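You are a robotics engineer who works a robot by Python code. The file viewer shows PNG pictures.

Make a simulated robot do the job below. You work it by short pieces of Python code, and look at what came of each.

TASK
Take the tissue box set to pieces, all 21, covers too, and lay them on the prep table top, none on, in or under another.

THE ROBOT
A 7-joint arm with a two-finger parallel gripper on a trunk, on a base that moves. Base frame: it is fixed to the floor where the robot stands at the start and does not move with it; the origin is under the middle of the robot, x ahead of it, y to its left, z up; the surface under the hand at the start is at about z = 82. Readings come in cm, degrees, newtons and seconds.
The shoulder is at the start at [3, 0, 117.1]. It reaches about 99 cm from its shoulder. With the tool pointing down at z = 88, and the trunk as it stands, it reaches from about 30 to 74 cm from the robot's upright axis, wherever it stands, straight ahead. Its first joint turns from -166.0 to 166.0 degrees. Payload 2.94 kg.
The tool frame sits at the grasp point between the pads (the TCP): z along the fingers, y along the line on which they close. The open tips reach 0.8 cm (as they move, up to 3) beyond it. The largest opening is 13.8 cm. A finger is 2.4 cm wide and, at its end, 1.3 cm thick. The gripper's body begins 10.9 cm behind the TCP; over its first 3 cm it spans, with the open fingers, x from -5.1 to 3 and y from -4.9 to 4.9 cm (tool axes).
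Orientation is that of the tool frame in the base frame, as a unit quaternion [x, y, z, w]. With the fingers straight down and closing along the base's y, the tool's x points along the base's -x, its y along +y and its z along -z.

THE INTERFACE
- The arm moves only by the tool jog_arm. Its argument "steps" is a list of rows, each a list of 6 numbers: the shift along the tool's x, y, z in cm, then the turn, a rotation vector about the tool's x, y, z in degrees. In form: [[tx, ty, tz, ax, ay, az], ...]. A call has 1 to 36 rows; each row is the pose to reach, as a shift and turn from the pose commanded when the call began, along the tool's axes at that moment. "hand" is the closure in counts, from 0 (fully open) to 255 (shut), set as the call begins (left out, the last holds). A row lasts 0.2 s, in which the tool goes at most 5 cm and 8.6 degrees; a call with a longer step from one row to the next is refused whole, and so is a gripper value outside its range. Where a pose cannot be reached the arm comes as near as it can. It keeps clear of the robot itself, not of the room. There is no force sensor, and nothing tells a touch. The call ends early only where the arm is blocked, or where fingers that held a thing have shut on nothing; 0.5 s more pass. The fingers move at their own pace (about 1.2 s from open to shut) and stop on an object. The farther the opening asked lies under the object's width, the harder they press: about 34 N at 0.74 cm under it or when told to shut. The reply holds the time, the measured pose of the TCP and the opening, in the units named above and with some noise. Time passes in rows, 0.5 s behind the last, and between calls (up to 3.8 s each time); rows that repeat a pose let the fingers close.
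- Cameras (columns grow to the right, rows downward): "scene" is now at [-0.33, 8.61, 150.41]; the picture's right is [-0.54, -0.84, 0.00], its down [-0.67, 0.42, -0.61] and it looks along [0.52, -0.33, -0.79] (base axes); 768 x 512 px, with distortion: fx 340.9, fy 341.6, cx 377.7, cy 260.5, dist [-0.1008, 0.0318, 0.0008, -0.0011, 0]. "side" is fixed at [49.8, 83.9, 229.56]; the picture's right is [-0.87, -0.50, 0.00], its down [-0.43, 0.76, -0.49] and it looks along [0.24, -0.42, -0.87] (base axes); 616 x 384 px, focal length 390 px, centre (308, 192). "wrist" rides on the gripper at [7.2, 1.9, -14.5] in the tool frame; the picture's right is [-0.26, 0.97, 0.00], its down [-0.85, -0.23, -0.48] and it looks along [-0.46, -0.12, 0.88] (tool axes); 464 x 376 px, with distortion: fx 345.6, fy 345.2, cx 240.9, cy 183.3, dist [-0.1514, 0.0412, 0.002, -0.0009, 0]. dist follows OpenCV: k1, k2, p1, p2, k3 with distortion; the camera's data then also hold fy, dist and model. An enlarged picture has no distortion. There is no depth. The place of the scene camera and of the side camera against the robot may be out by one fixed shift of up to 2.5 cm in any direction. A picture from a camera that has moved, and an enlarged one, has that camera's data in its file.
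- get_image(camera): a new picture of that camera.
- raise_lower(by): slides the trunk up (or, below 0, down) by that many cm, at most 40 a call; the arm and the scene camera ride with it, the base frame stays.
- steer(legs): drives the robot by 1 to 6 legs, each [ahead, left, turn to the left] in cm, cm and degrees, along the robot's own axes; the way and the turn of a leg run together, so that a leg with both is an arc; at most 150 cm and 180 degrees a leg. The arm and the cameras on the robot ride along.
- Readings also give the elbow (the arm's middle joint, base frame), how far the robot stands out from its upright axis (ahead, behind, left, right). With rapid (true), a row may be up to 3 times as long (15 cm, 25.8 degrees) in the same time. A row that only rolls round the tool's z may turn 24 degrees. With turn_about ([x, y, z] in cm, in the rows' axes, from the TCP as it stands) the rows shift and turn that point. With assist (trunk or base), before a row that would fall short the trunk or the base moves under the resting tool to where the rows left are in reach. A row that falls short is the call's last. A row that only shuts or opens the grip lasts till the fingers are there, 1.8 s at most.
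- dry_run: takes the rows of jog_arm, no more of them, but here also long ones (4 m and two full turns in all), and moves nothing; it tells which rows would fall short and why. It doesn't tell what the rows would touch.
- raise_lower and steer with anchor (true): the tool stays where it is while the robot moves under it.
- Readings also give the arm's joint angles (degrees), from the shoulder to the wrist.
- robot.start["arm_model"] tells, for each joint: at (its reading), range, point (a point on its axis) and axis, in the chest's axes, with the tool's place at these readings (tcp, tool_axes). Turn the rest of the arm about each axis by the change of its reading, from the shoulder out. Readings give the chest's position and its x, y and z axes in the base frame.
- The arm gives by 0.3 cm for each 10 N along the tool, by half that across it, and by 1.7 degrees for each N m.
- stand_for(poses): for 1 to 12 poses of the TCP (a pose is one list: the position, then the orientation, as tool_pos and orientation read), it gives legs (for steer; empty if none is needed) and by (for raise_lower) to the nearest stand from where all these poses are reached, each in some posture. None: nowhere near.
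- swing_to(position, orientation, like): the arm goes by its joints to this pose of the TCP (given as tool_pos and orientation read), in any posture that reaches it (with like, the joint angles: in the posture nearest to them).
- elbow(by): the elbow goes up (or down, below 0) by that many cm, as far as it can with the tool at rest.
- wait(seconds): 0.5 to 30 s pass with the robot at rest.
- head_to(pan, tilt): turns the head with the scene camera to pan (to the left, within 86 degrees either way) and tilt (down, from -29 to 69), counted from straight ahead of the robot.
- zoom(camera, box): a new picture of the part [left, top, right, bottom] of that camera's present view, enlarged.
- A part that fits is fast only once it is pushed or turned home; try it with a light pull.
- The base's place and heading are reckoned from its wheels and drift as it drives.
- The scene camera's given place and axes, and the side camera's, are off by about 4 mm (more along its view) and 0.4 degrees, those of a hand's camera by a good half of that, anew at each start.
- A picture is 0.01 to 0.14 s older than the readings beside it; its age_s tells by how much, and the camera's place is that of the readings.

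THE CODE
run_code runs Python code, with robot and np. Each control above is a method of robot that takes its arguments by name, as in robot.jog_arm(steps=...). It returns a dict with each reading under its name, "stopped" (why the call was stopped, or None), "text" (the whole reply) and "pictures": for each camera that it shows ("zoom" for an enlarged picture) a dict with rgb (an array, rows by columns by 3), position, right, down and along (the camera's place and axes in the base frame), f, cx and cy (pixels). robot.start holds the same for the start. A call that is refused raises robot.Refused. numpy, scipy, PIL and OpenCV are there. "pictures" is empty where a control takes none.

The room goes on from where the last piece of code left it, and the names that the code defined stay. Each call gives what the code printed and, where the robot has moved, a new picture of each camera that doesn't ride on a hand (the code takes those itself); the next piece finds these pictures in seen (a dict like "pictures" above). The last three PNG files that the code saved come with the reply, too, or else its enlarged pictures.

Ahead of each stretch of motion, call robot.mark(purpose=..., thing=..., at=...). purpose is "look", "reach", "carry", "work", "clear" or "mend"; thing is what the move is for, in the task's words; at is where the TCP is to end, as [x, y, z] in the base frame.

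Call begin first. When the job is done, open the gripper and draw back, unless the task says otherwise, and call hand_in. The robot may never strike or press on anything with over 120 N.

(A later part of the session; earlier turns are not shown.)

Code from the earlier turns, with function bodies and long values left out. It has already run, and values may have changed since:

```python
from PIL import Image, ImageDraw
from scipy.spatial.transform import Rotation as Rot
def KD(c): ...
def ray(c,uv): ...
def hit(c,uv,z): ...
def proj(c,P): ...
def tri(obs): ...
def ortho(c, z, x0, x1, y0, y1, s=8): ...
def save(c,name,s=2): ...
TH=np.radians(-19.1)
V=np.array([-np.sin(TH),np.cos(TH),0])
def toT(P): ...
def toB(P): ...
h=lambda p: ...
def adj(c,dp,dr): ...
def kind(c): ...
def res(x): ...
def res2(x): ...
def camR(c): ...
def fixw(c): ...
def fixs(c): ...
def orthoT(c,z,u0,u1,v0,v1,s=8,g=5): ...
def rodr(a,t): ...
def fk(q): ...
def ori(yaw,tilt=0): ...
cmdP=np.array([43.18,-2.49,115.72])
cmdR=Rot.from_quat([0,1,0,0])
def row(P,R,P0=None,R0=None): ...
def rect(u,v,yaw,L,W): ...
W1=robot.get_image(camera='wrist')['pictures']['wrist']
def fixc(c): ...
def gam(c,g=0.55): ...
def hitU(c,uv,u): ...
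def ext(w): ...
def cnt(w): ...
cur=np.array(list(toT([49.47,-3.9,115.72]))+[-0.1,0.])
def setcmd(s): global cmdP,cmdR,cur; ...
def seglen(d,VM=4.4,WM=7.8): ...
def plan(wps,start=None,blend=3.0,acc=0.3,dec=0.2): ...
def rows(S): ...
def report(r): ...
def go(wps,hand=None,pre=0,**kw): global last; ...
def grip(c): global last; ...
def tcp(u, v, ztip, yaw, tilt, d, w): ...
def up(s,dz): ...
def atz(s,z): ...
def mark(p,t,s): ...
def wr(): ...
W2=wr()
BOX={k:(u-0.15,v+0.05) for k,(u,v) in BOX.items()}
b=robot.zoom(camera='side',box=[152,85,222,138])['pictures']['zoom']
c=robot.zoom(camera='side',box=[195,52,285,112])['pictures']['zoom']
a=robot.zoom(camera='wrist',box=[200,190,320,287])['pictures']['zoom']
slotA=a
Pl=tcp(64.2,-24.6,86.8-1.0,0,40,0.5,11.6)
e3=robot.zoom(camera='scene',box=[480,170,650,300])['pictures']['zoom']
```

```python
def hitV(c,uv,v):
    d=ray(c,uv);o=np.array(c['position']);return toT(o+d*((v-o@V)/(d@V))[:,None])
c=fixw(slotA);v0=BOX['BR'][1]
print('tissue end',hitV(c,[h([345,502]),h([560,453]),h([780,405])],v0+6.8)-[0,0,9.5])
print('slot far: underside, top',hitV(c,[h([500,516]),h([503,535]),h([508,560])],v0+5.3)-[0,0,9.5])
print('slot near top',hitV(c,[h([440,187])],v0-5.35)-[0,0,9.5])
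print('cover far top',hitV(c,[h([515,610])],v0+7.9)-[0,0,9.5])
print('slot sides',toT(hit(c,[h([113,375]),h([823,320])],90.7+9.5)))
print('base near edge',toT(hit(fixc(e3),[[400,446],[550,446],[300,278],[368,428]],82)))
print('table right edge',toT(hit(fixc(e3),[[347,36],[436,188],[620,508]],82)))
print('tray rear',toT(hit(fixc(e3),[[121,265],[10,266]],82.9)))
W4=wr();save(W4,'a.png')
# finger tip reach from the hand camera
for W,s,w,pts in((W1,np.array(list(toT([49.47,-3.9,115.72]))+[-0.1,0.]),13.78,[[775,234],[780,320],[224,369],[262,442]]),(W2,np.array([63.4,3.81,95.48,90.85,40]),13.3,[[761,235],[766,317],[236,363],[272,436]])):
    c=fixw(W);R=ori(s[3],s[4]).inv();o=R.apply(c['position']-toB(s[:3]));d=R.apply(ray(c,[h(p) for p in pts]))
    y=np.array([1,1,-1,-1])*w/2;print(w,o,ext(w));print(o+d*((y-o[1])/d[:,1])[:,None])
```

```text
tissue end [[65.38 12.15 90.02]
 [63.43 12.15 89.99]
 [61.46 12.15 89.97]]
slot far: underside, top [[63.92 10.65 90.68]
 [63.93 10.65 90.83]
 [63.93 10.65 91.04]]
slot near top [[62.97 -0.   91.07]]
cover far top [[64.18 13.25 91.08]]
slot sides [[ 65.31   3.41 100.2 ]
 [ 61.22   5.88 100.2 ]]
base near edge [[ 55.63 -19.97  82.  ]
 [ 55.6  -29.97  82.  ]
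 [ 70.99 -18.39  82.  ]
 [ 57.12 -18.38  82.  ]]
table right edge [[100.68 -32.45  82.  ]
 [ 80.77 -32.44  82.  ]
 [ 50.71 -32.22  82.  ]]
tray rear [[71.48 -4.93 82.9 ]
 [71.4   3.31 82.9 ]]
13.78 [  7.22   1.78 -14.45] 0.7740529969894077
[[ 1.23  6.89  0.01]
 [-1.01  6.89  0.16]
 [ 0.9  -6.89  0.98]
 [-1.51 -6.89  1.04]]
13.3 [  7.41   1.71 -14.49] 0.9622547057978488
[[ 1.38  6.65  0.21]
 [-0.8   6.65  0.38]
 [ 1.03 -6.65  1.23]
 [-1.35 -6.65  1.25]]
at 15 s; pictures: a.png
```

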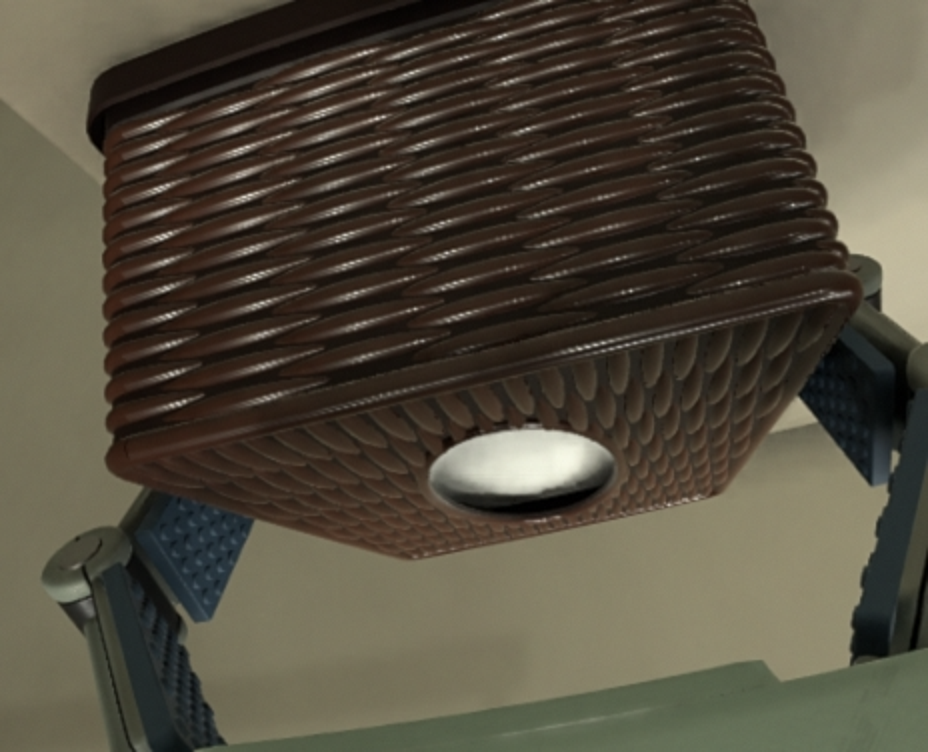

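```python
def ori(yaw,tilt=0,roll=0):
    return Rot.from_euler('z',yaw+np.degrees(TH),degrees=True)*Rot.from_euler('x',roll,degrees=True)*Rot.from_euler('y',180-tilt,degrees=True)
def s6(s): s=np.array(s,float);return np.r_[s,np.zeros(6-len(s))]
def setcmd(s):
    global cur,cmdP,cmdR
    cur=s6(s);cmdP=toB(cur[:3]);cmdR=ori(*cur[3:])
setcmd(cur)
def seglen(d,VM=4.4,WM=7.8):
    d=np.atleast_2d(d);return np.maximum(np.linalg.norm(d[:,:3],axis=1)/VM,np.linalg.norm(d[:,3:],axis=1)/WM)
def plan(wps,start=None,blend=3.0,acc=0.3,dec=0.2,vmax=1.0):
    P=[s6(cur if start is None else start)]+[s6(w) for w in wps]
    bl=blend if hasattr(blend,'__len__') else [blend]*(len(P)-2)
    pts=[P[0]]
    for i in range(1,len(P)-1):
        a=P[i-1]-P[i];b=P[i+1]-P[i];la=seglen(a)[0]*4.4;lb=seglen(b)[0]*4.4
        ba,bb=bl[i-1] if hasattr(bl[i-1],'__len__') else (bl[i-1],bl[i-1])
        A=P[i]+a*min(ba/la,0.9 if i==1 else 0.5);B=P[i]+b*min(bb/lb,0.9 if i==len(P)-2 else 0.5)
        pts+=list(np.linspace(pts[-1],A,60)[1:])
        pts+=[(1-t)**2*A+2*t*(1-t)*P[i]+t*t*B for t in np.linspace(0,1,40)[1:]]
    pts+=list(np.linspace(pts[-1],P[-1],60)[1:]);pts=np.array(pts)
    keep=np.r_[True,seglen(np.diff(pts,axis=0))>1e-7];pts=pts[keep]
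    D=np.diff(pts,axis=0);ds=seglen(D)
    T=D[:,:3]/4.4/ds[:,None];k=np.r_[0,np.linalg.norm(np.diff(T,axis=0),axis=1)/(0.5*(ds[1:]+ds[:-1])),0]
    v=np.minimum(vmax,np.sqrt(0.45/np.maximum(k,1e-6)));v[0]=0.05;v[-1]=0.02
    for i in range(1,len(v)): v[i]=min(v[i],np.sqrt(v[i-1]**2+2*acc*ds[i-1]))
    for i in range(len(v)-2,-1,-1): v[i]=min(v[i],np.sqrt(v[i+1]**2+2*dec*ds[i]))
    t=np.r_[0,np.cumsum(ds/(0.5*(v[1:]+v[:-1])))];n=int(np.ceil(t[-1]))
    tt=np.linspace(0,t[-1],n+1)[1:]
    return np.stack([np.interp(tt,t,pts[:,j]) for j in range(6)],1)
def rows(S): return [row(toB(s[:3]),ori(*s[3:])) for s in S]
def pose_at(pT,ptool,yaw,tilt,roll=0):
    return np.r_[np.array(pT,float)-toT(ori(yaw,tilt,roll).apply(ptool)),yaw,tilt,roll]
def ext(w): return 3.0-(6.55-np.sqrt(6.55**2-(w/2-2)**2))
def pinch(u,v,yaw,side,zlow,roll=0,tilt=30,d=1.6):
    # side=+1: wall finger on the tool's +y ; the slot finger's low corner at height zlow, d off centre
    hd=np.array([np.cos(np.radians(yaw)),np.sin(np.radians(yaw))]);n=np.array([-hd[1],hd[0]])
    p=np.array([u,v])-hd*d+side*n*(1.98-0.5)
    return pose_at([p[0],p[1],zlow],[1.2,-side*(1.97+0.5),3.0],yaw,tilt,side*roll)
mark('clear','rear right box',up(cur,6.5))
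go([up(cur,6.5)],hand=cnt(13.0),pre=2)
H=pinch(64.2,-24.6,0,1,91.3,-3)
mark('reach','rear right cover',H)
go([H],hand=cnt(5.7))
W5=wr();save(W5,'a.png')
s5=robot.zoom(camera='side',box=[400,100,480,152])['pictures']['zoom'];save(s5,'b.png')
e5=robot.zoom(camera='scene',box=[520,180,650,290])['pictures']['zoom'];save(e5,'c.png',2)
```

```text
t 17.2 cmd [ 62.71 -24.6   93.48   0.    40.     0.  ] err [ 0.1  -0.07 -0.1 ] rot [-0.02  0.15  0.23] w 13.02 q [61.5, 50.2, 21.4, 91.1, 45.0, 19.7, -91.5] chest z 116.97 stop None
t 18.7 cmd [ 62.14 -20.49  94.36   0.    30.    -3.  ] err [-0.04 -0.01  0.08] rot [ 0.11  0.   -0.03] w 5.69 q [44.0, 42.7, 5.4, 94.5, 37.5, 22.2, -74.2] chest z 116.97 stop None
at 19 s; pictures: scene, side, a.png, b.png, c.png
```

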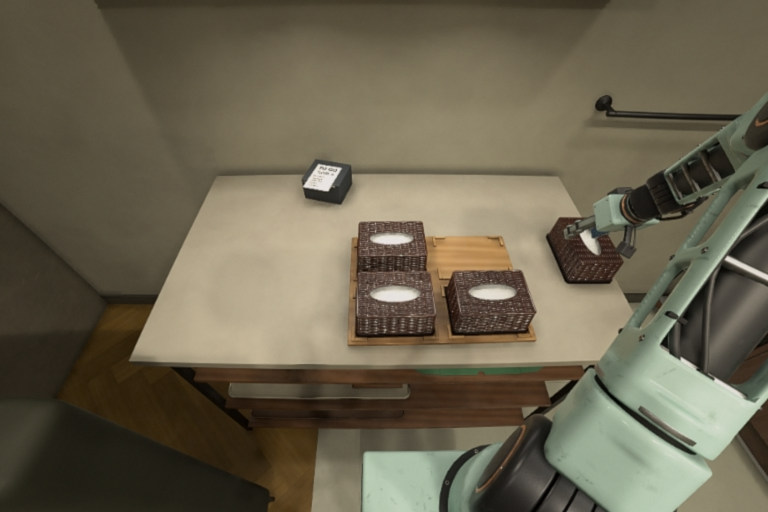

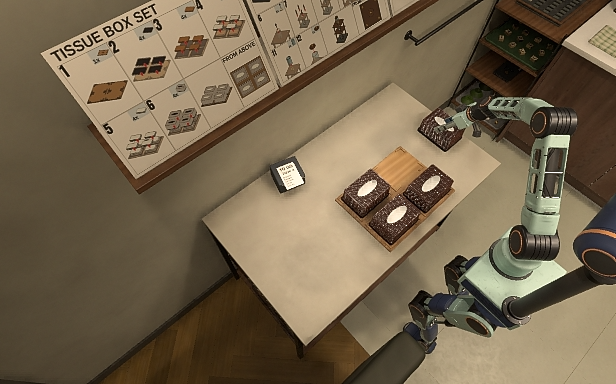

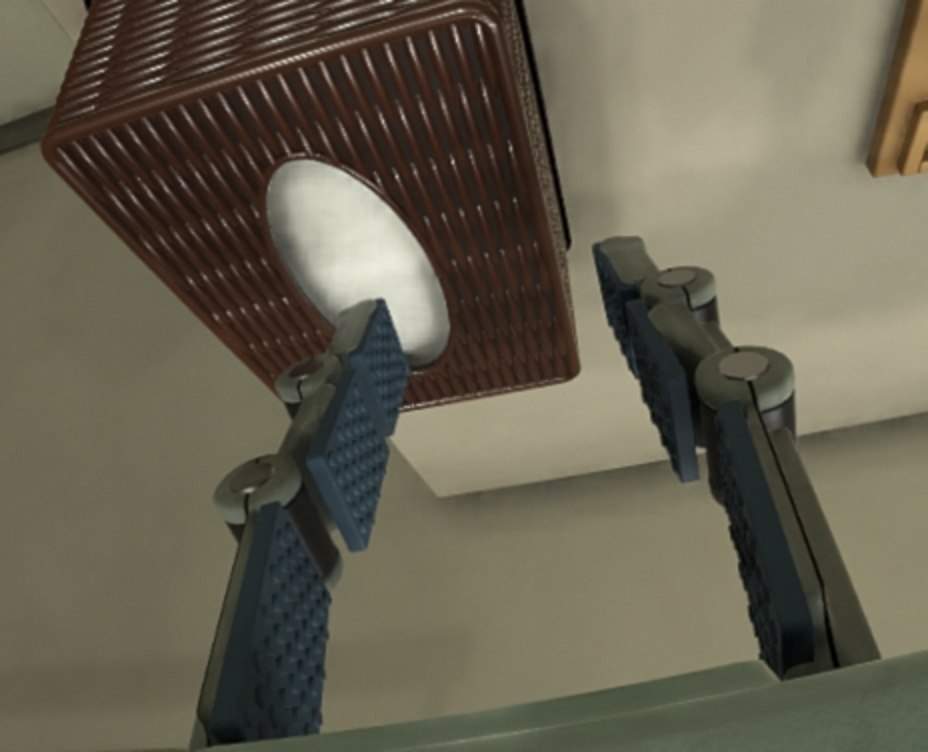

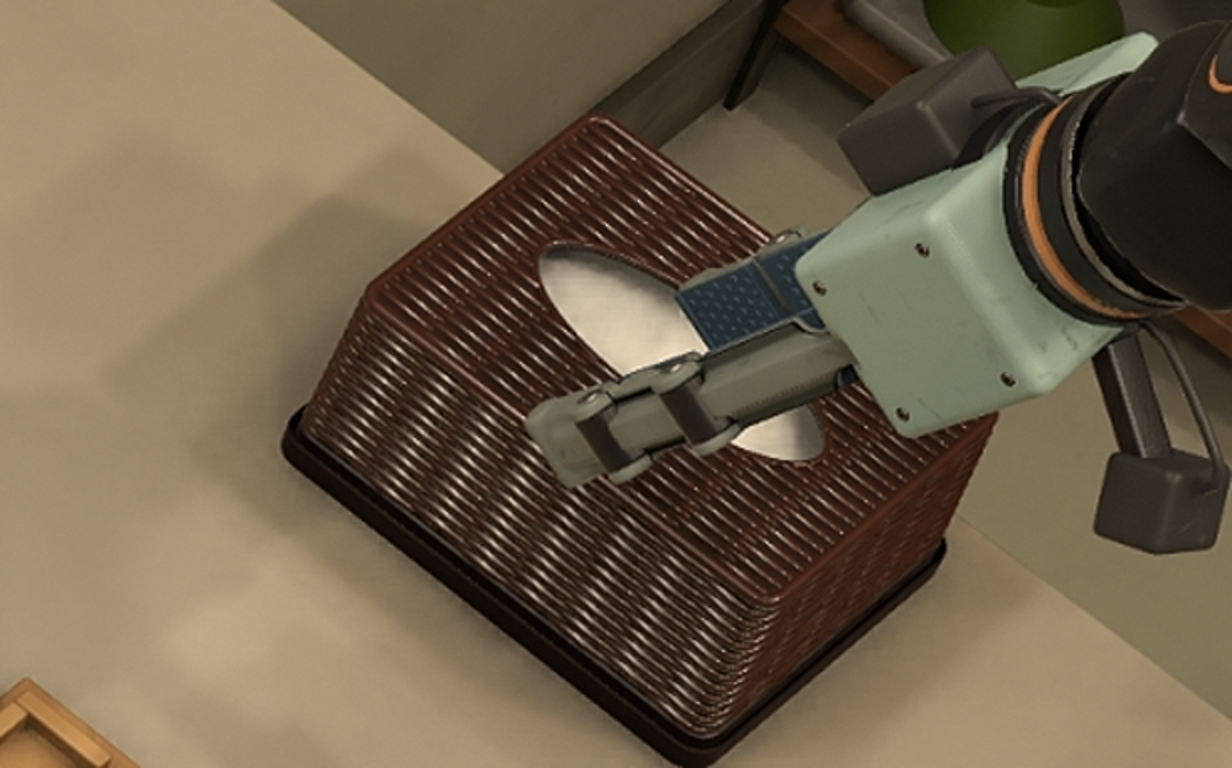

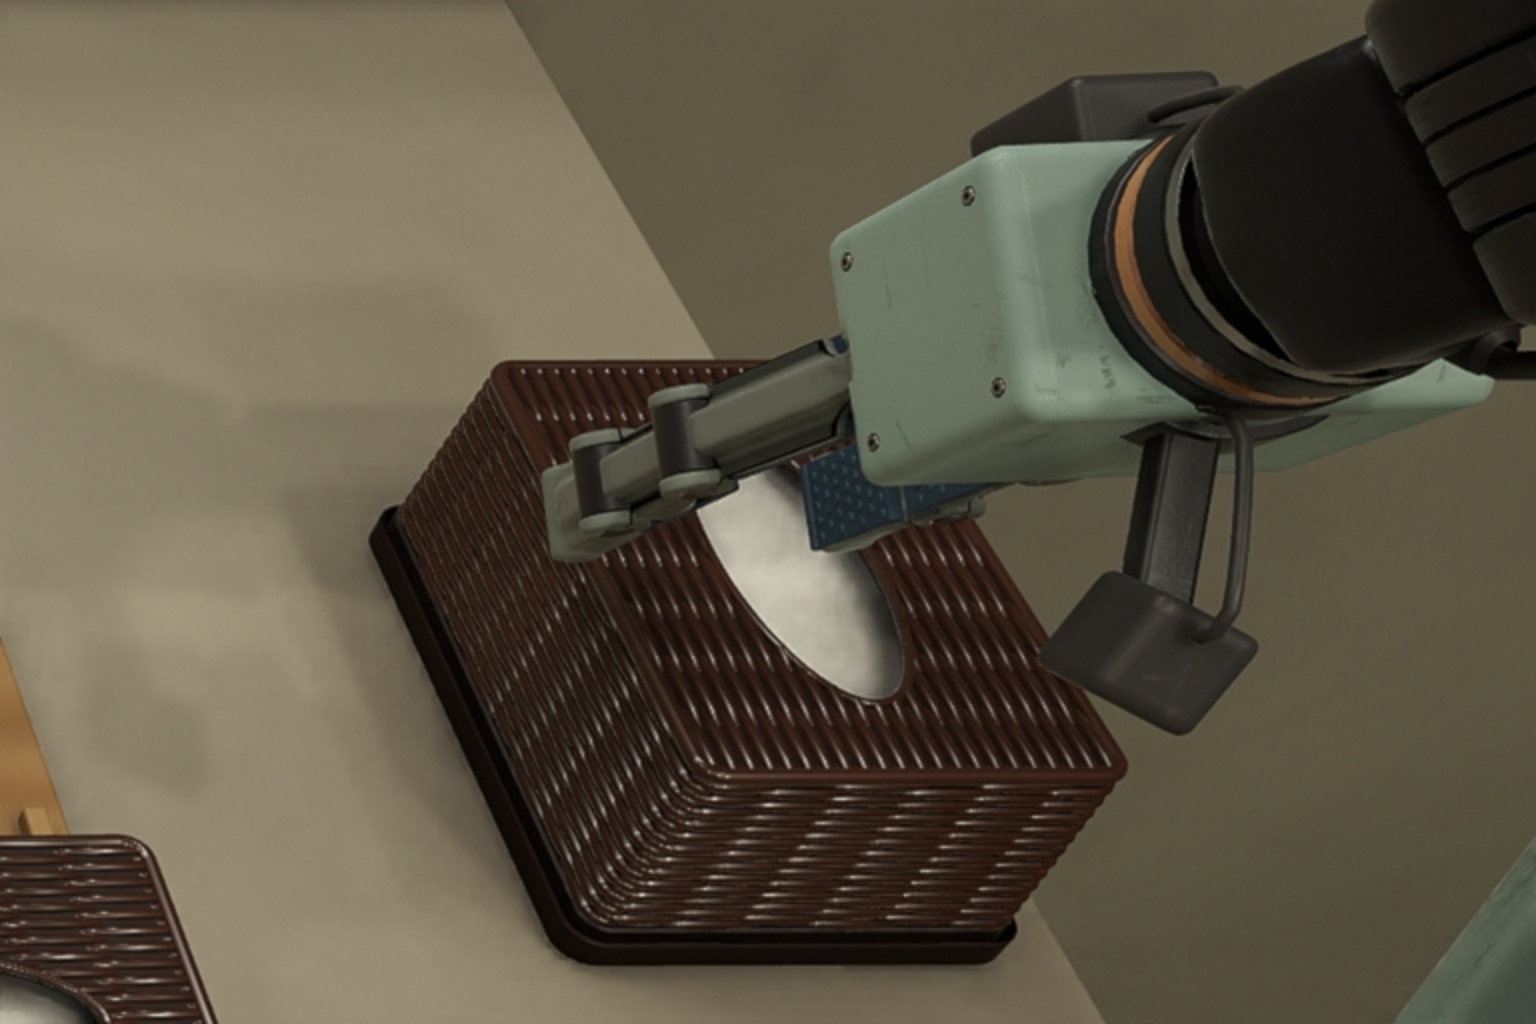

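```python
cw,cs,ce=fixw(W5),fixs(s5),fixc(e5)
def tT(o): p,e=tri(o);return toT(p),np.array(e)
for n,a,b in(('A low',[385,300],[815,548]),('A high',[411,368],[801,466]),('slot near end',[298,156],[884,699]),('corner NR',[46,150],[1123,772]),('corner NL',[492,12],[702,778]),('corner FL',[577,377],[496,364])):
    p,e=tT([(cw,h(a)),(ce,h(b))]);print(n,p,e,'tool',cmdR.inv().apply(toB(p)-cmdP))
Image.fromarray(orthoT(cw,89.95,52,77,-35,-12,36,1)).save('a.png')
```

```text
A low [ 62.54 -23.42  91.64] [0.06 0.06] tool [ 1.09 -2.79  2.69]
A high [ 64.62 -23.41  92.63] [0.01 0.01] tool [-1.21 -2.82  2.87]
slot near end [ 58.26 -24.07  90.32] [0.06 0.06] tool [ 5.47 -3.37  1.72]
corner NR [ 57.37 -31.26  88.24] [0.01 0.01] tool [  7.47 -10.44   3.4 ]
corner NL [ 56.52 -18.99  89.29] [0.16 0.16] tool [7.36 1.76 1.52]
corner FL [ 72.05 -19.    89.6 ] [0.07 0.07] tool [-6.24  1.74  9.01]
at 19 s; pictures: a.png
```

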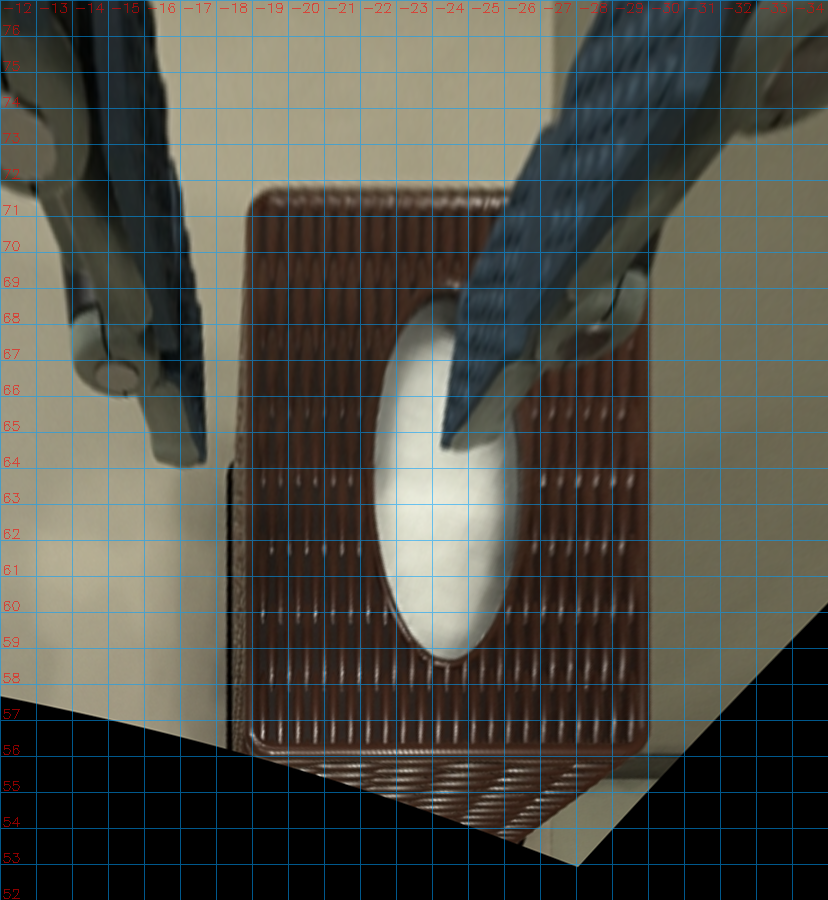

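```python
P0=pinch(64.2,-24.6,0,1,88.35,-3)
mark('reach','rear right cover',P0)
go([P0],hand=cnt(4.8),vmax=0.3,dec=0.08)
save(wr(),'a.png')
grip(cnt(3.0))
W6=wr();save(W6,'b.png')
e6=robot.zoom(camera='scene',box=[530,200,640,290])['pictures']['zoom'];save(gam(e6,0.7),'c.png',2)
```

```text
t 19.9 cmd [ 62.14 -20.49  91.41   0.    30.    -3.  ] err [ 0.02 -0.02  0.37] rot [-0.25 -0.06 -0.01] w 4.79 q [45.7, 45.8, 7.9, 94.6, 38.4, 18.7, -76.7] chest z 117.06 stop None
t 21.1 cmd [ 62.14 -20.49  91.41   0.    30.    -3.  ] err [ 0.04 -0.12  0.37] rot [-0.37 -0.34 -0.29] w 3.83 q [45.8, 45.8, 8.0, 94.6, 38.5, 18.5, -76.7] chest z 117.06 stop None
at 21 s; pictures: scene, side, a.png, b.png, c.png
```

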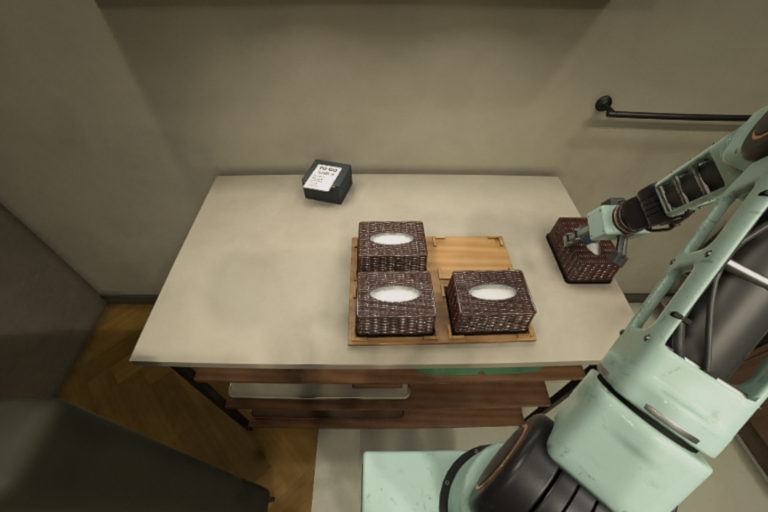

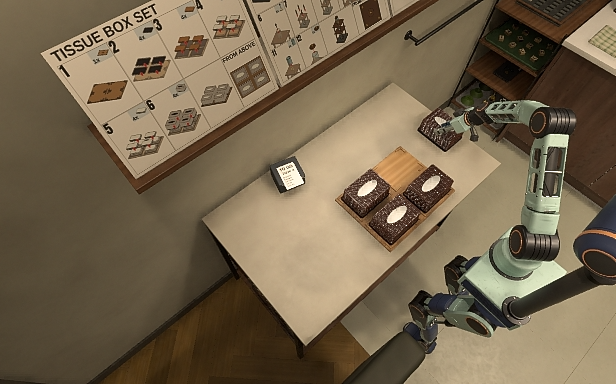

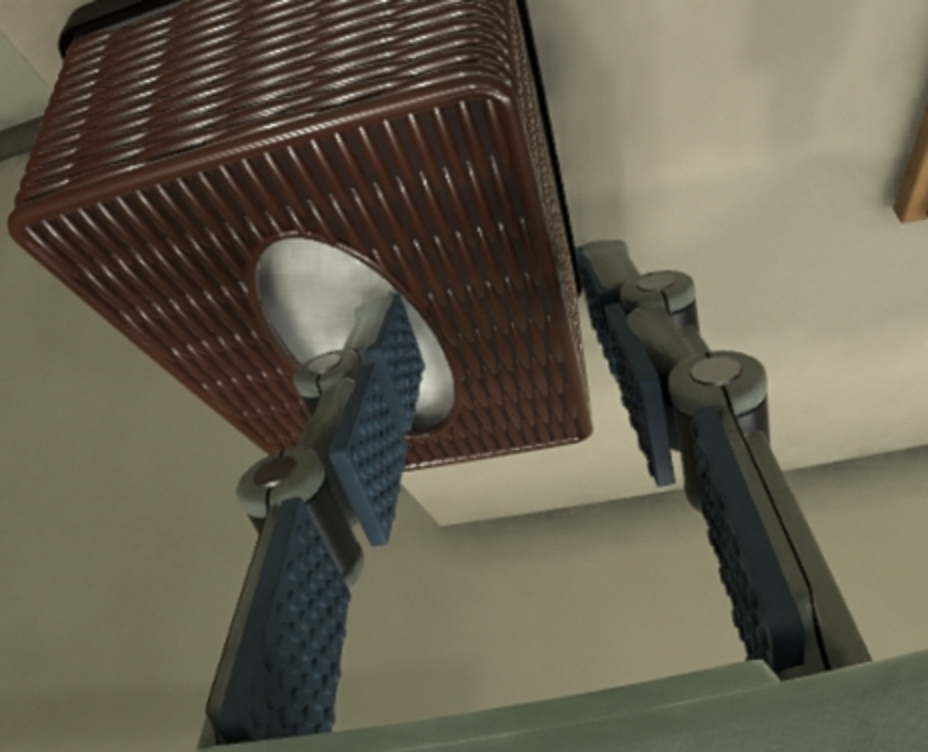

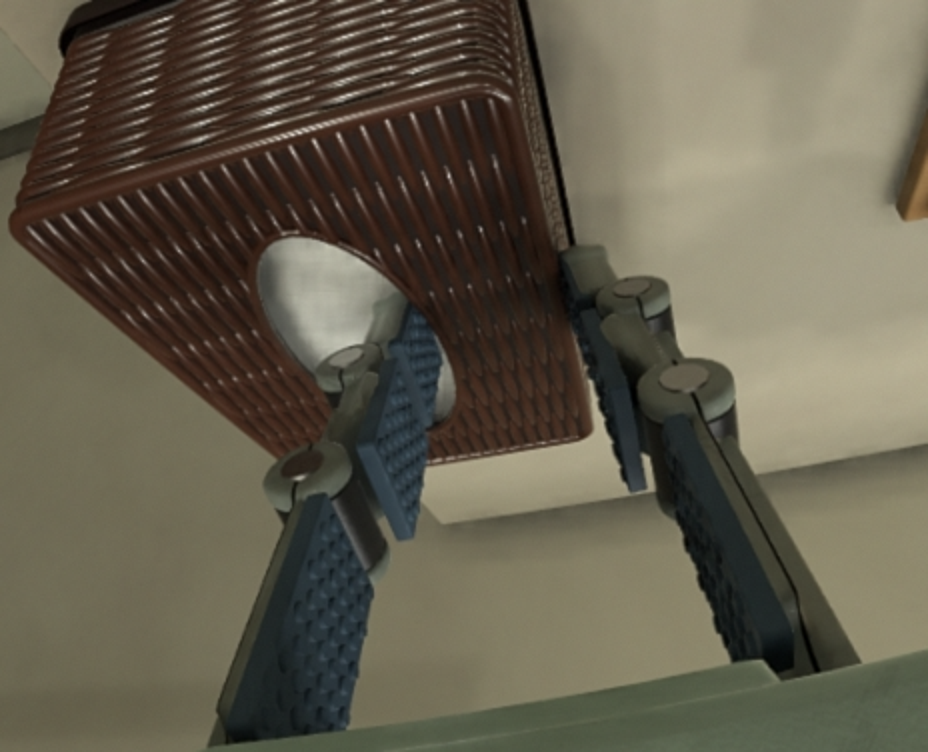

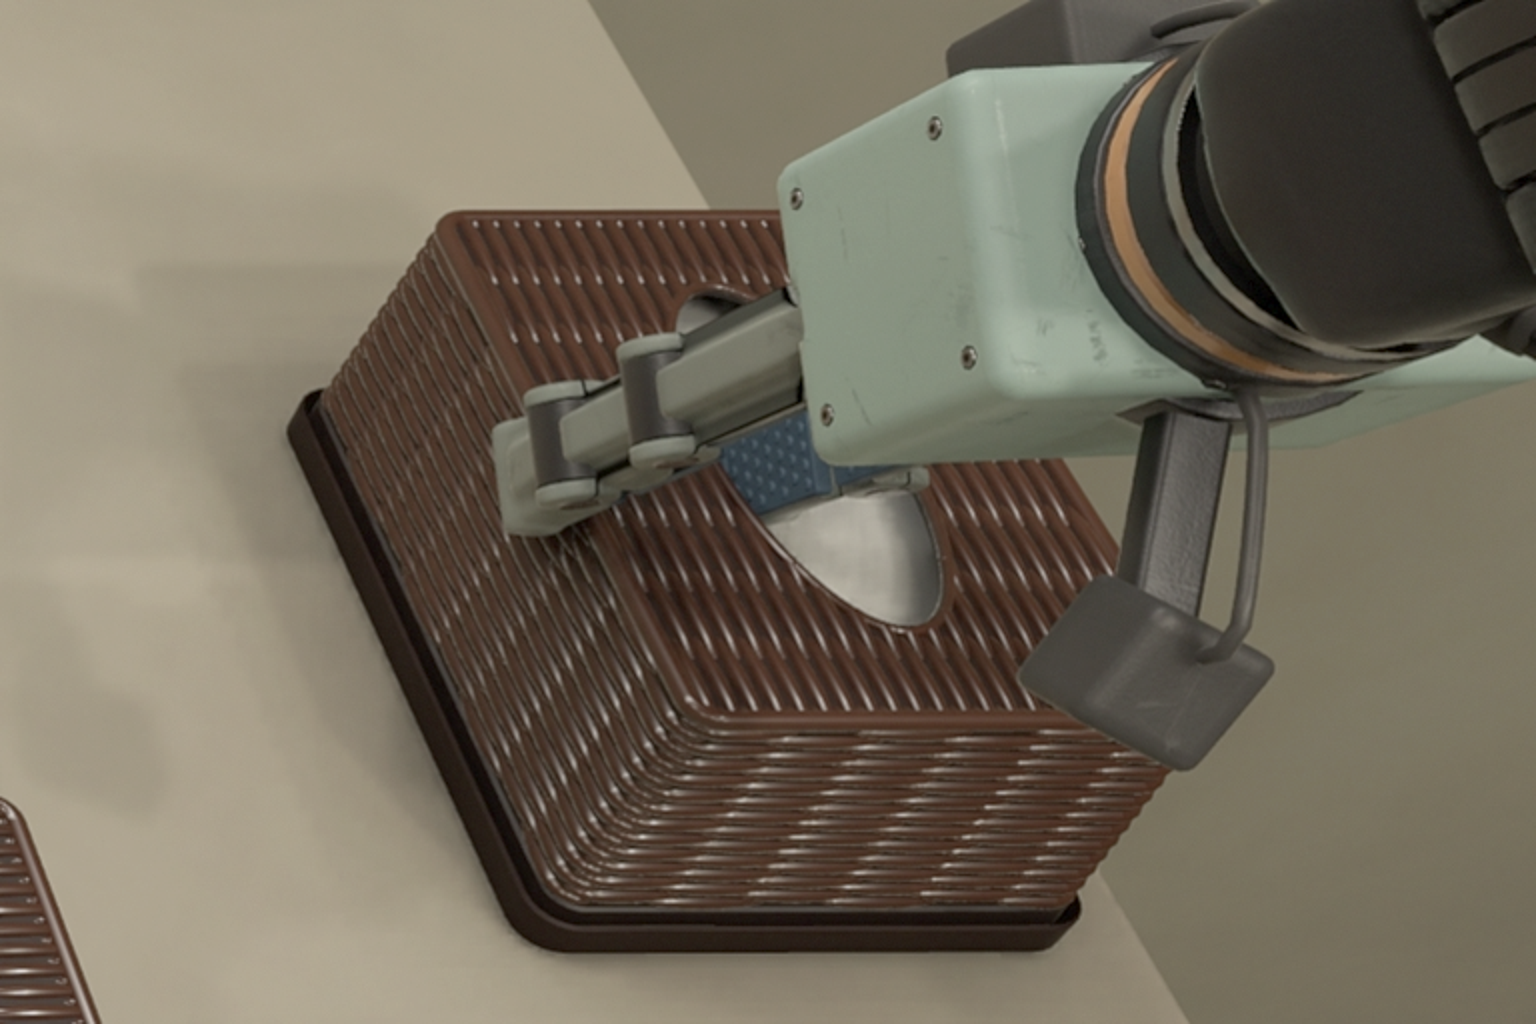

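```python
P1=pinch(64.2,-24.6,0,1,88.3,8)
mark('work','rear right cover',P1)
go([P1],vmax=0.3)
W7=wr();save(W7,'a.png')
s7=robot.zoom(camera='side',box=[400,102,480,156])['pictures']['zoom'];save(gam(s7,0.7),'b.png')
e7=robot.zoom(camera='scene',box=[530,200,640,290])['pictures']['zoom'];save(gam(e7,0.7),'c.png',2)
```

```text
t 22.6 cmd [ 62.14 -21.12  91.81   0.    30.     8.  ] err [ 0.09 -0.22  0.43] rot [-1.71 -0.05  0.73] w 3.72 q [48.8, 49.3, 7.5, 86.1, 37.9, 32.7, -74.0] chest z 117.06 stop None
at 23 s; pictures: scene, side, a.png, b.png, c.png
```

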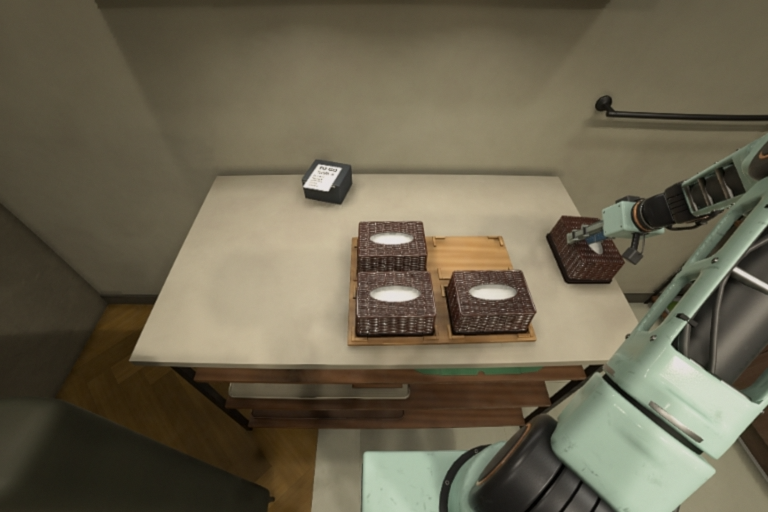

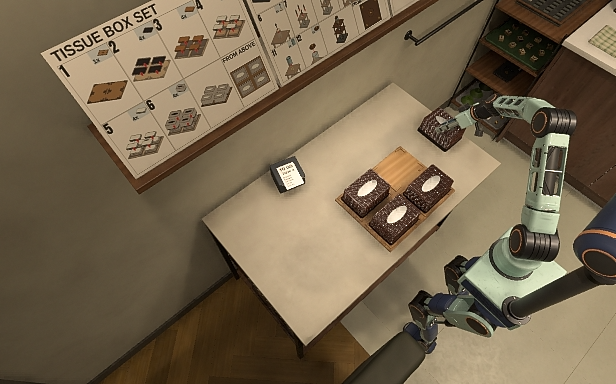

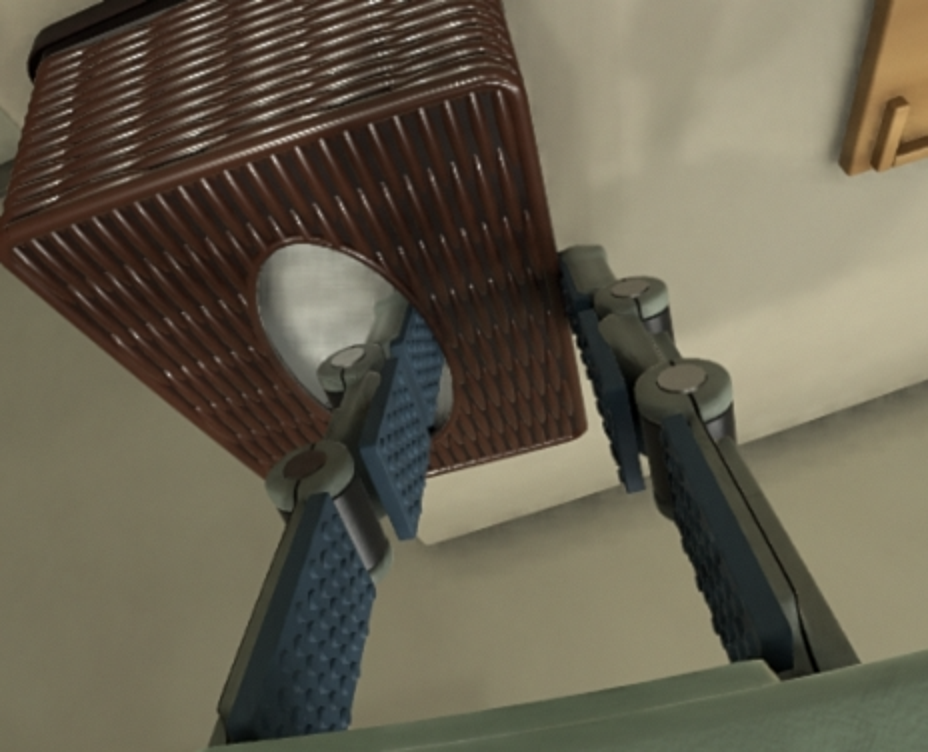

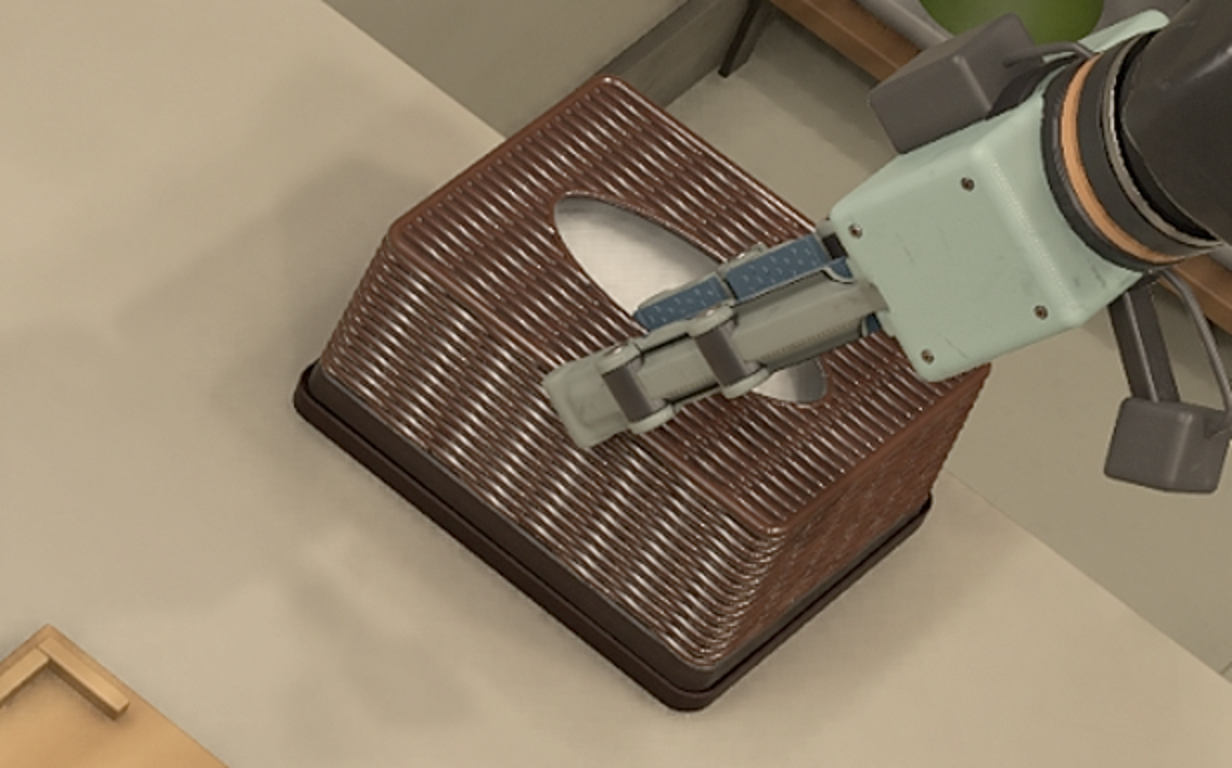

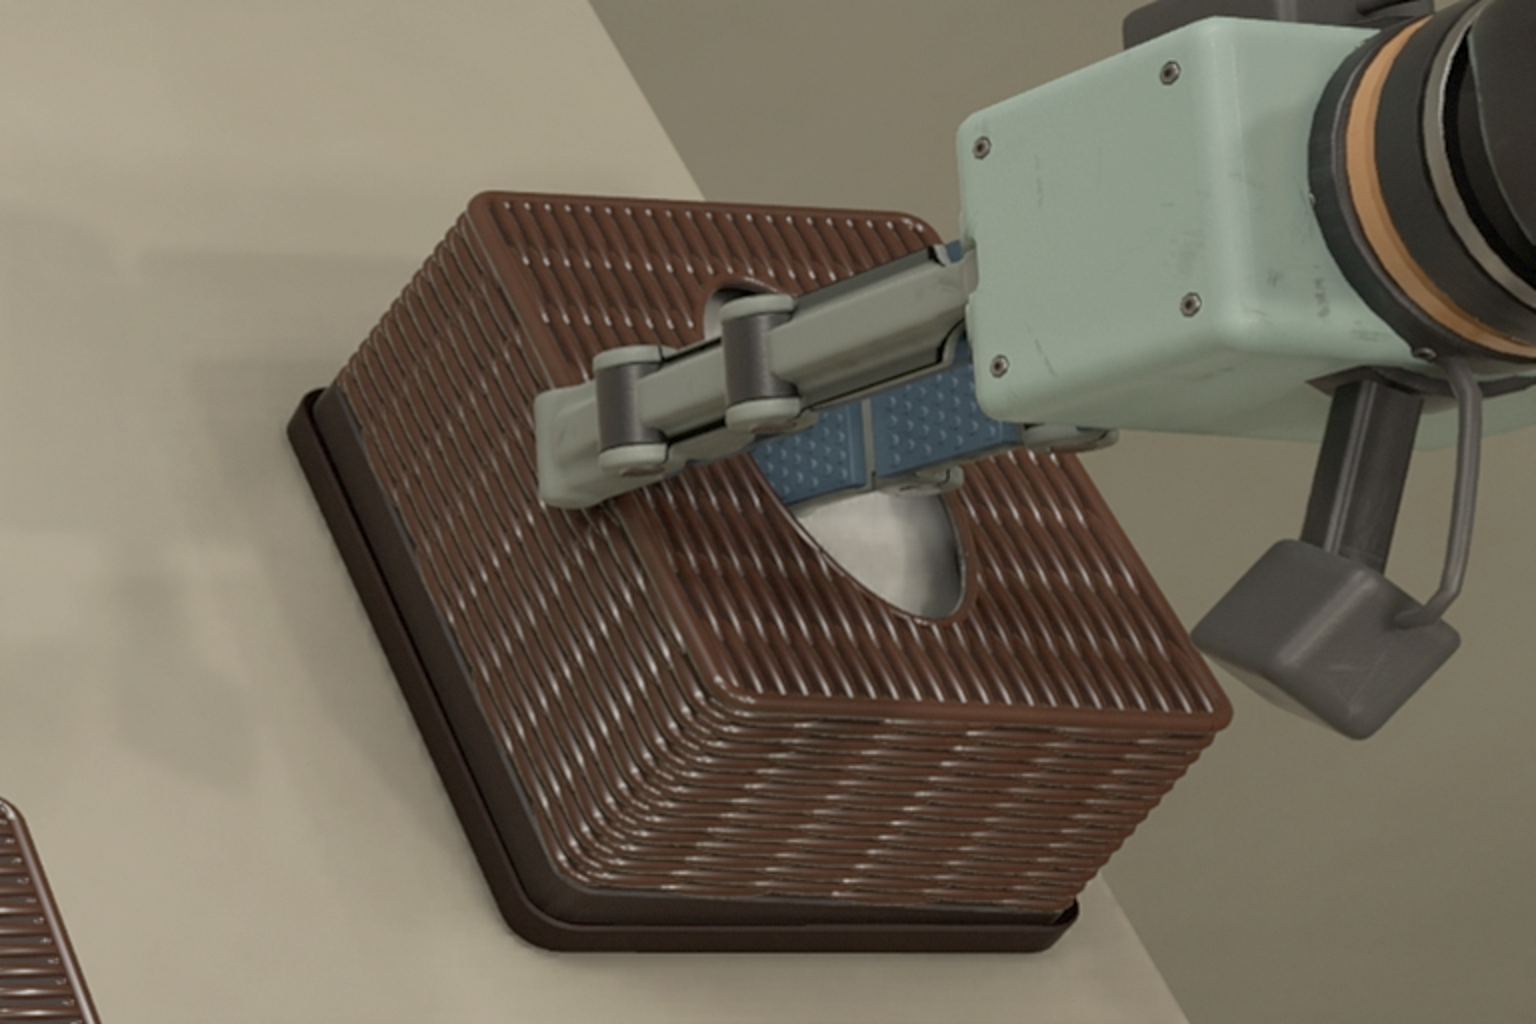

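```python
Pc=pinch(83.5,-24.6,0,1,88.4,3)
mark('carry','rear right cover',Pc)
go([pinch(64.2,-24.55,0,1,90.8,3)],vmax=0.4)
W8=wr();save(W8,'a.png')
s8=robot.zoom(camera='side',box=[400,102,480,156])['pictures']['zoom'];save(gam(s8,0.7),'b.png')
e8=robot.zoom(camera='scene',box=[530,200,640,290])['pictures']['zoom'];save(gam(e8,0.7),'c.png',2)
```

```text
t 23.7 cmd [ 62.14 -20.77  94.12   0.    30.     3.  ] err [ 0.01  0.03 -0.04] rot [ 0.11 -0.17  0.13] w 3.72 q [47.2, 45.4, 7.0, 90.0, 37.4, 29.3, -73.1] chest z 117.05 stop None
at 24 s; pictures: scene, side, a.png, b.png, c.png
```

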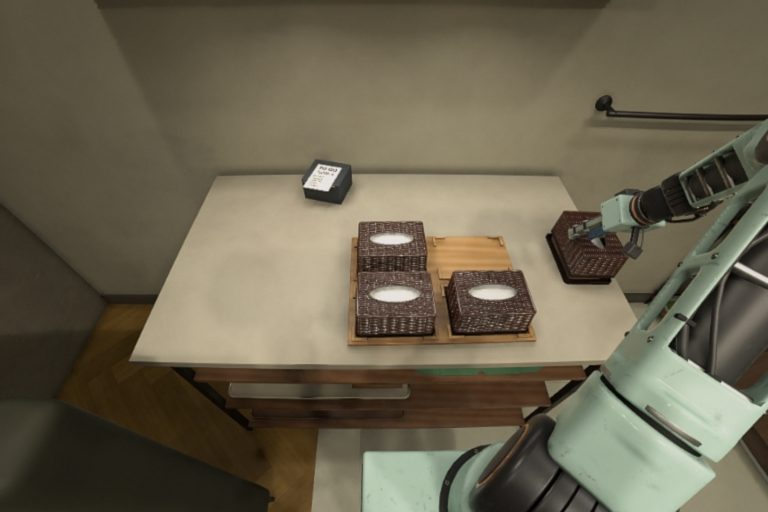

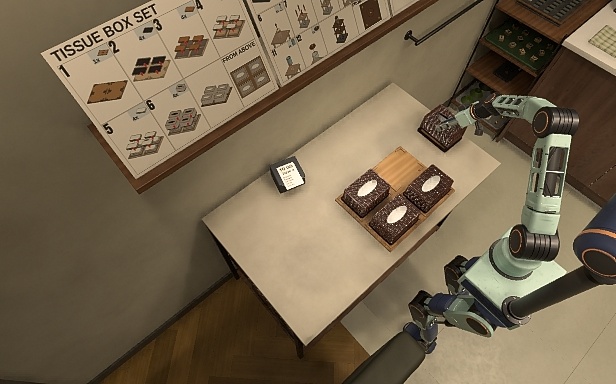

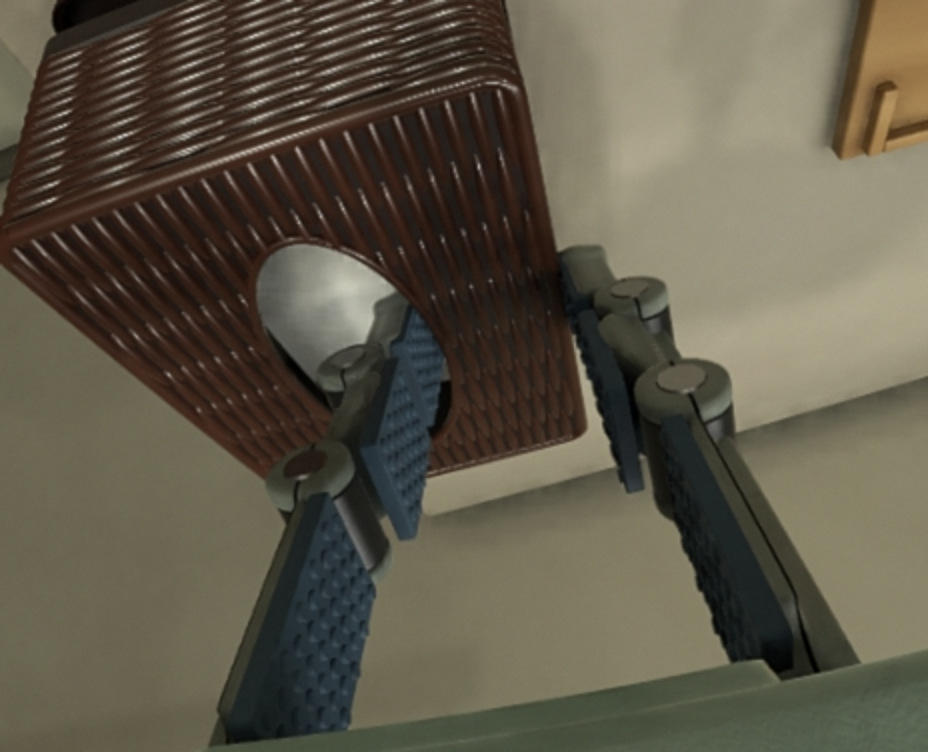

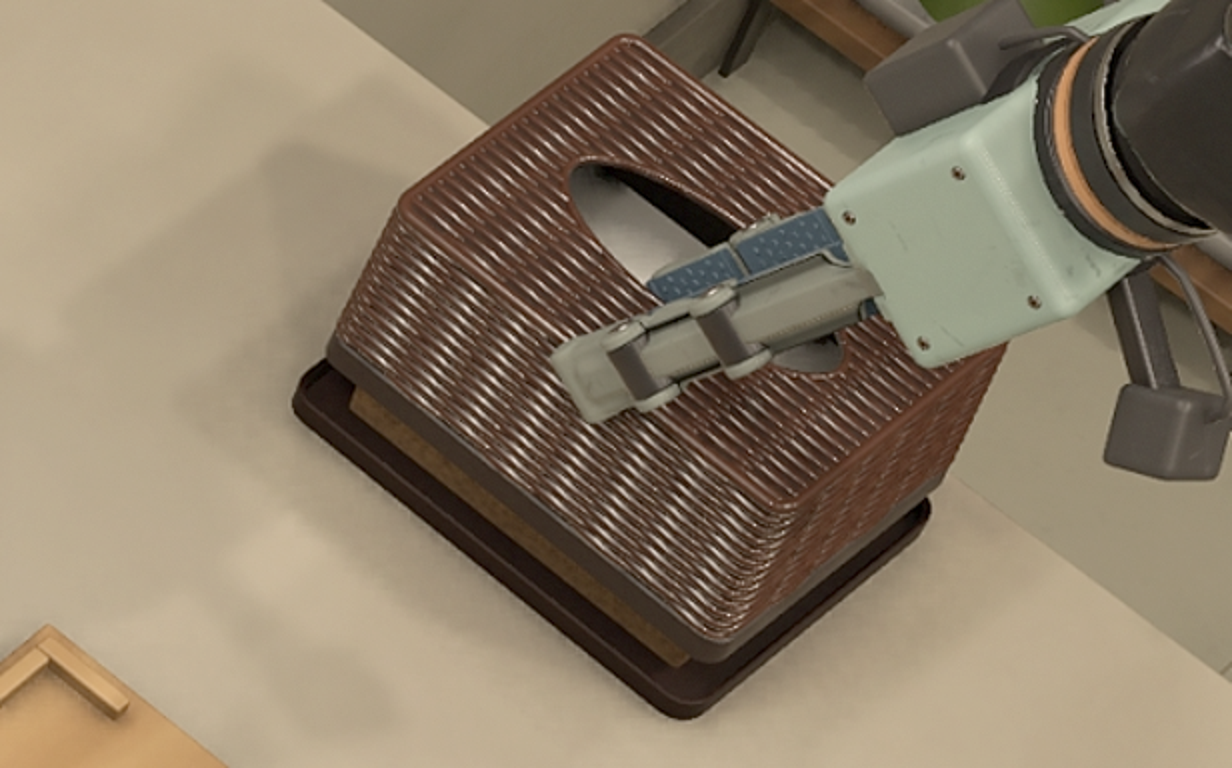

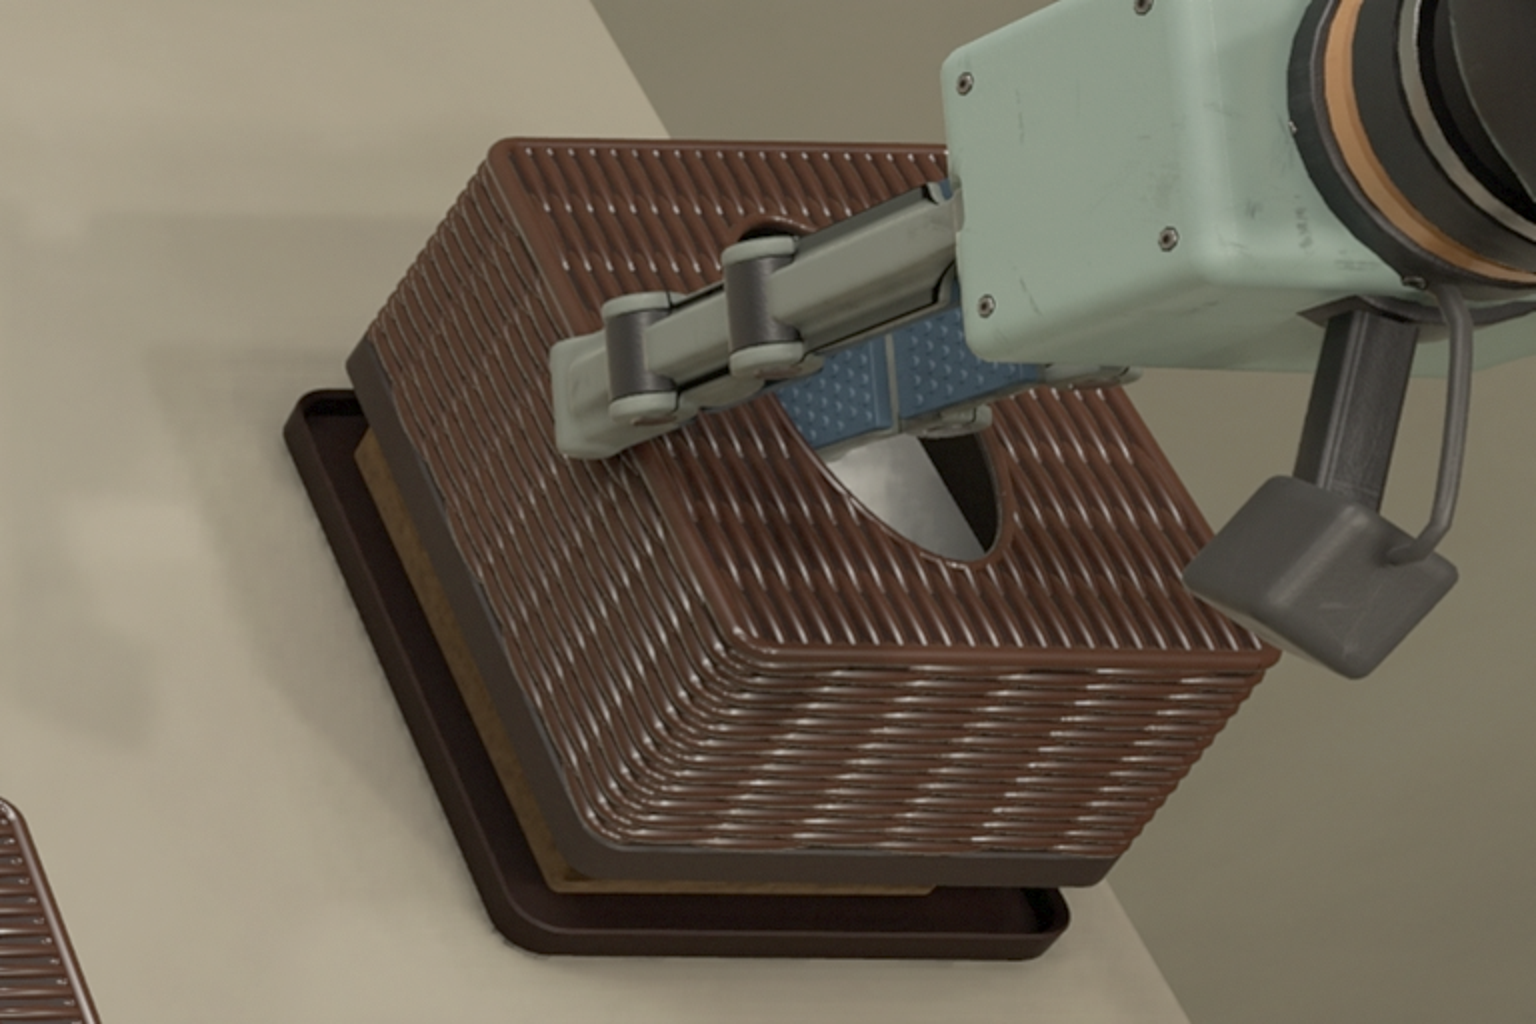

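```python
Pc=pinch(83.3,-24.3,0,1,88.05,2.1)
mark('carry','rear right cover',Pc)
go([pinch(64.2,-24.5,0,1,98.2,2.1),pinch(83.3,-24.3,0,1,98.2,2.1),Pc],blend=[(2.6,4),(4,3.5)])
W9=wr();save(W9,'a.png')
s9=robot.zoom(camera='side',box=[380,85,480,156])['pictures']['zoom'];save(gam(s9,0.8),'b.png')
e9=robot.zoom(camera='scene',box=[510,170,650,290])['pictures']['zoom'];save(gam(e9,0.8),'c.png',2)
```

```text
t 26.8 cmd [ 81.24 -20.47  91.34   0.    30.     2.1 ] err [-0.01  0.13  0.04] rot [ 0.18 -0.09  0.02] w 3.72 q [30.1, 75.6, -4.3, 32.8, 27.7, 49.2, -44.0] chest z 117.07 stop None
at 27 s; pictures: scene, side, a.png, b.png, c.png
```

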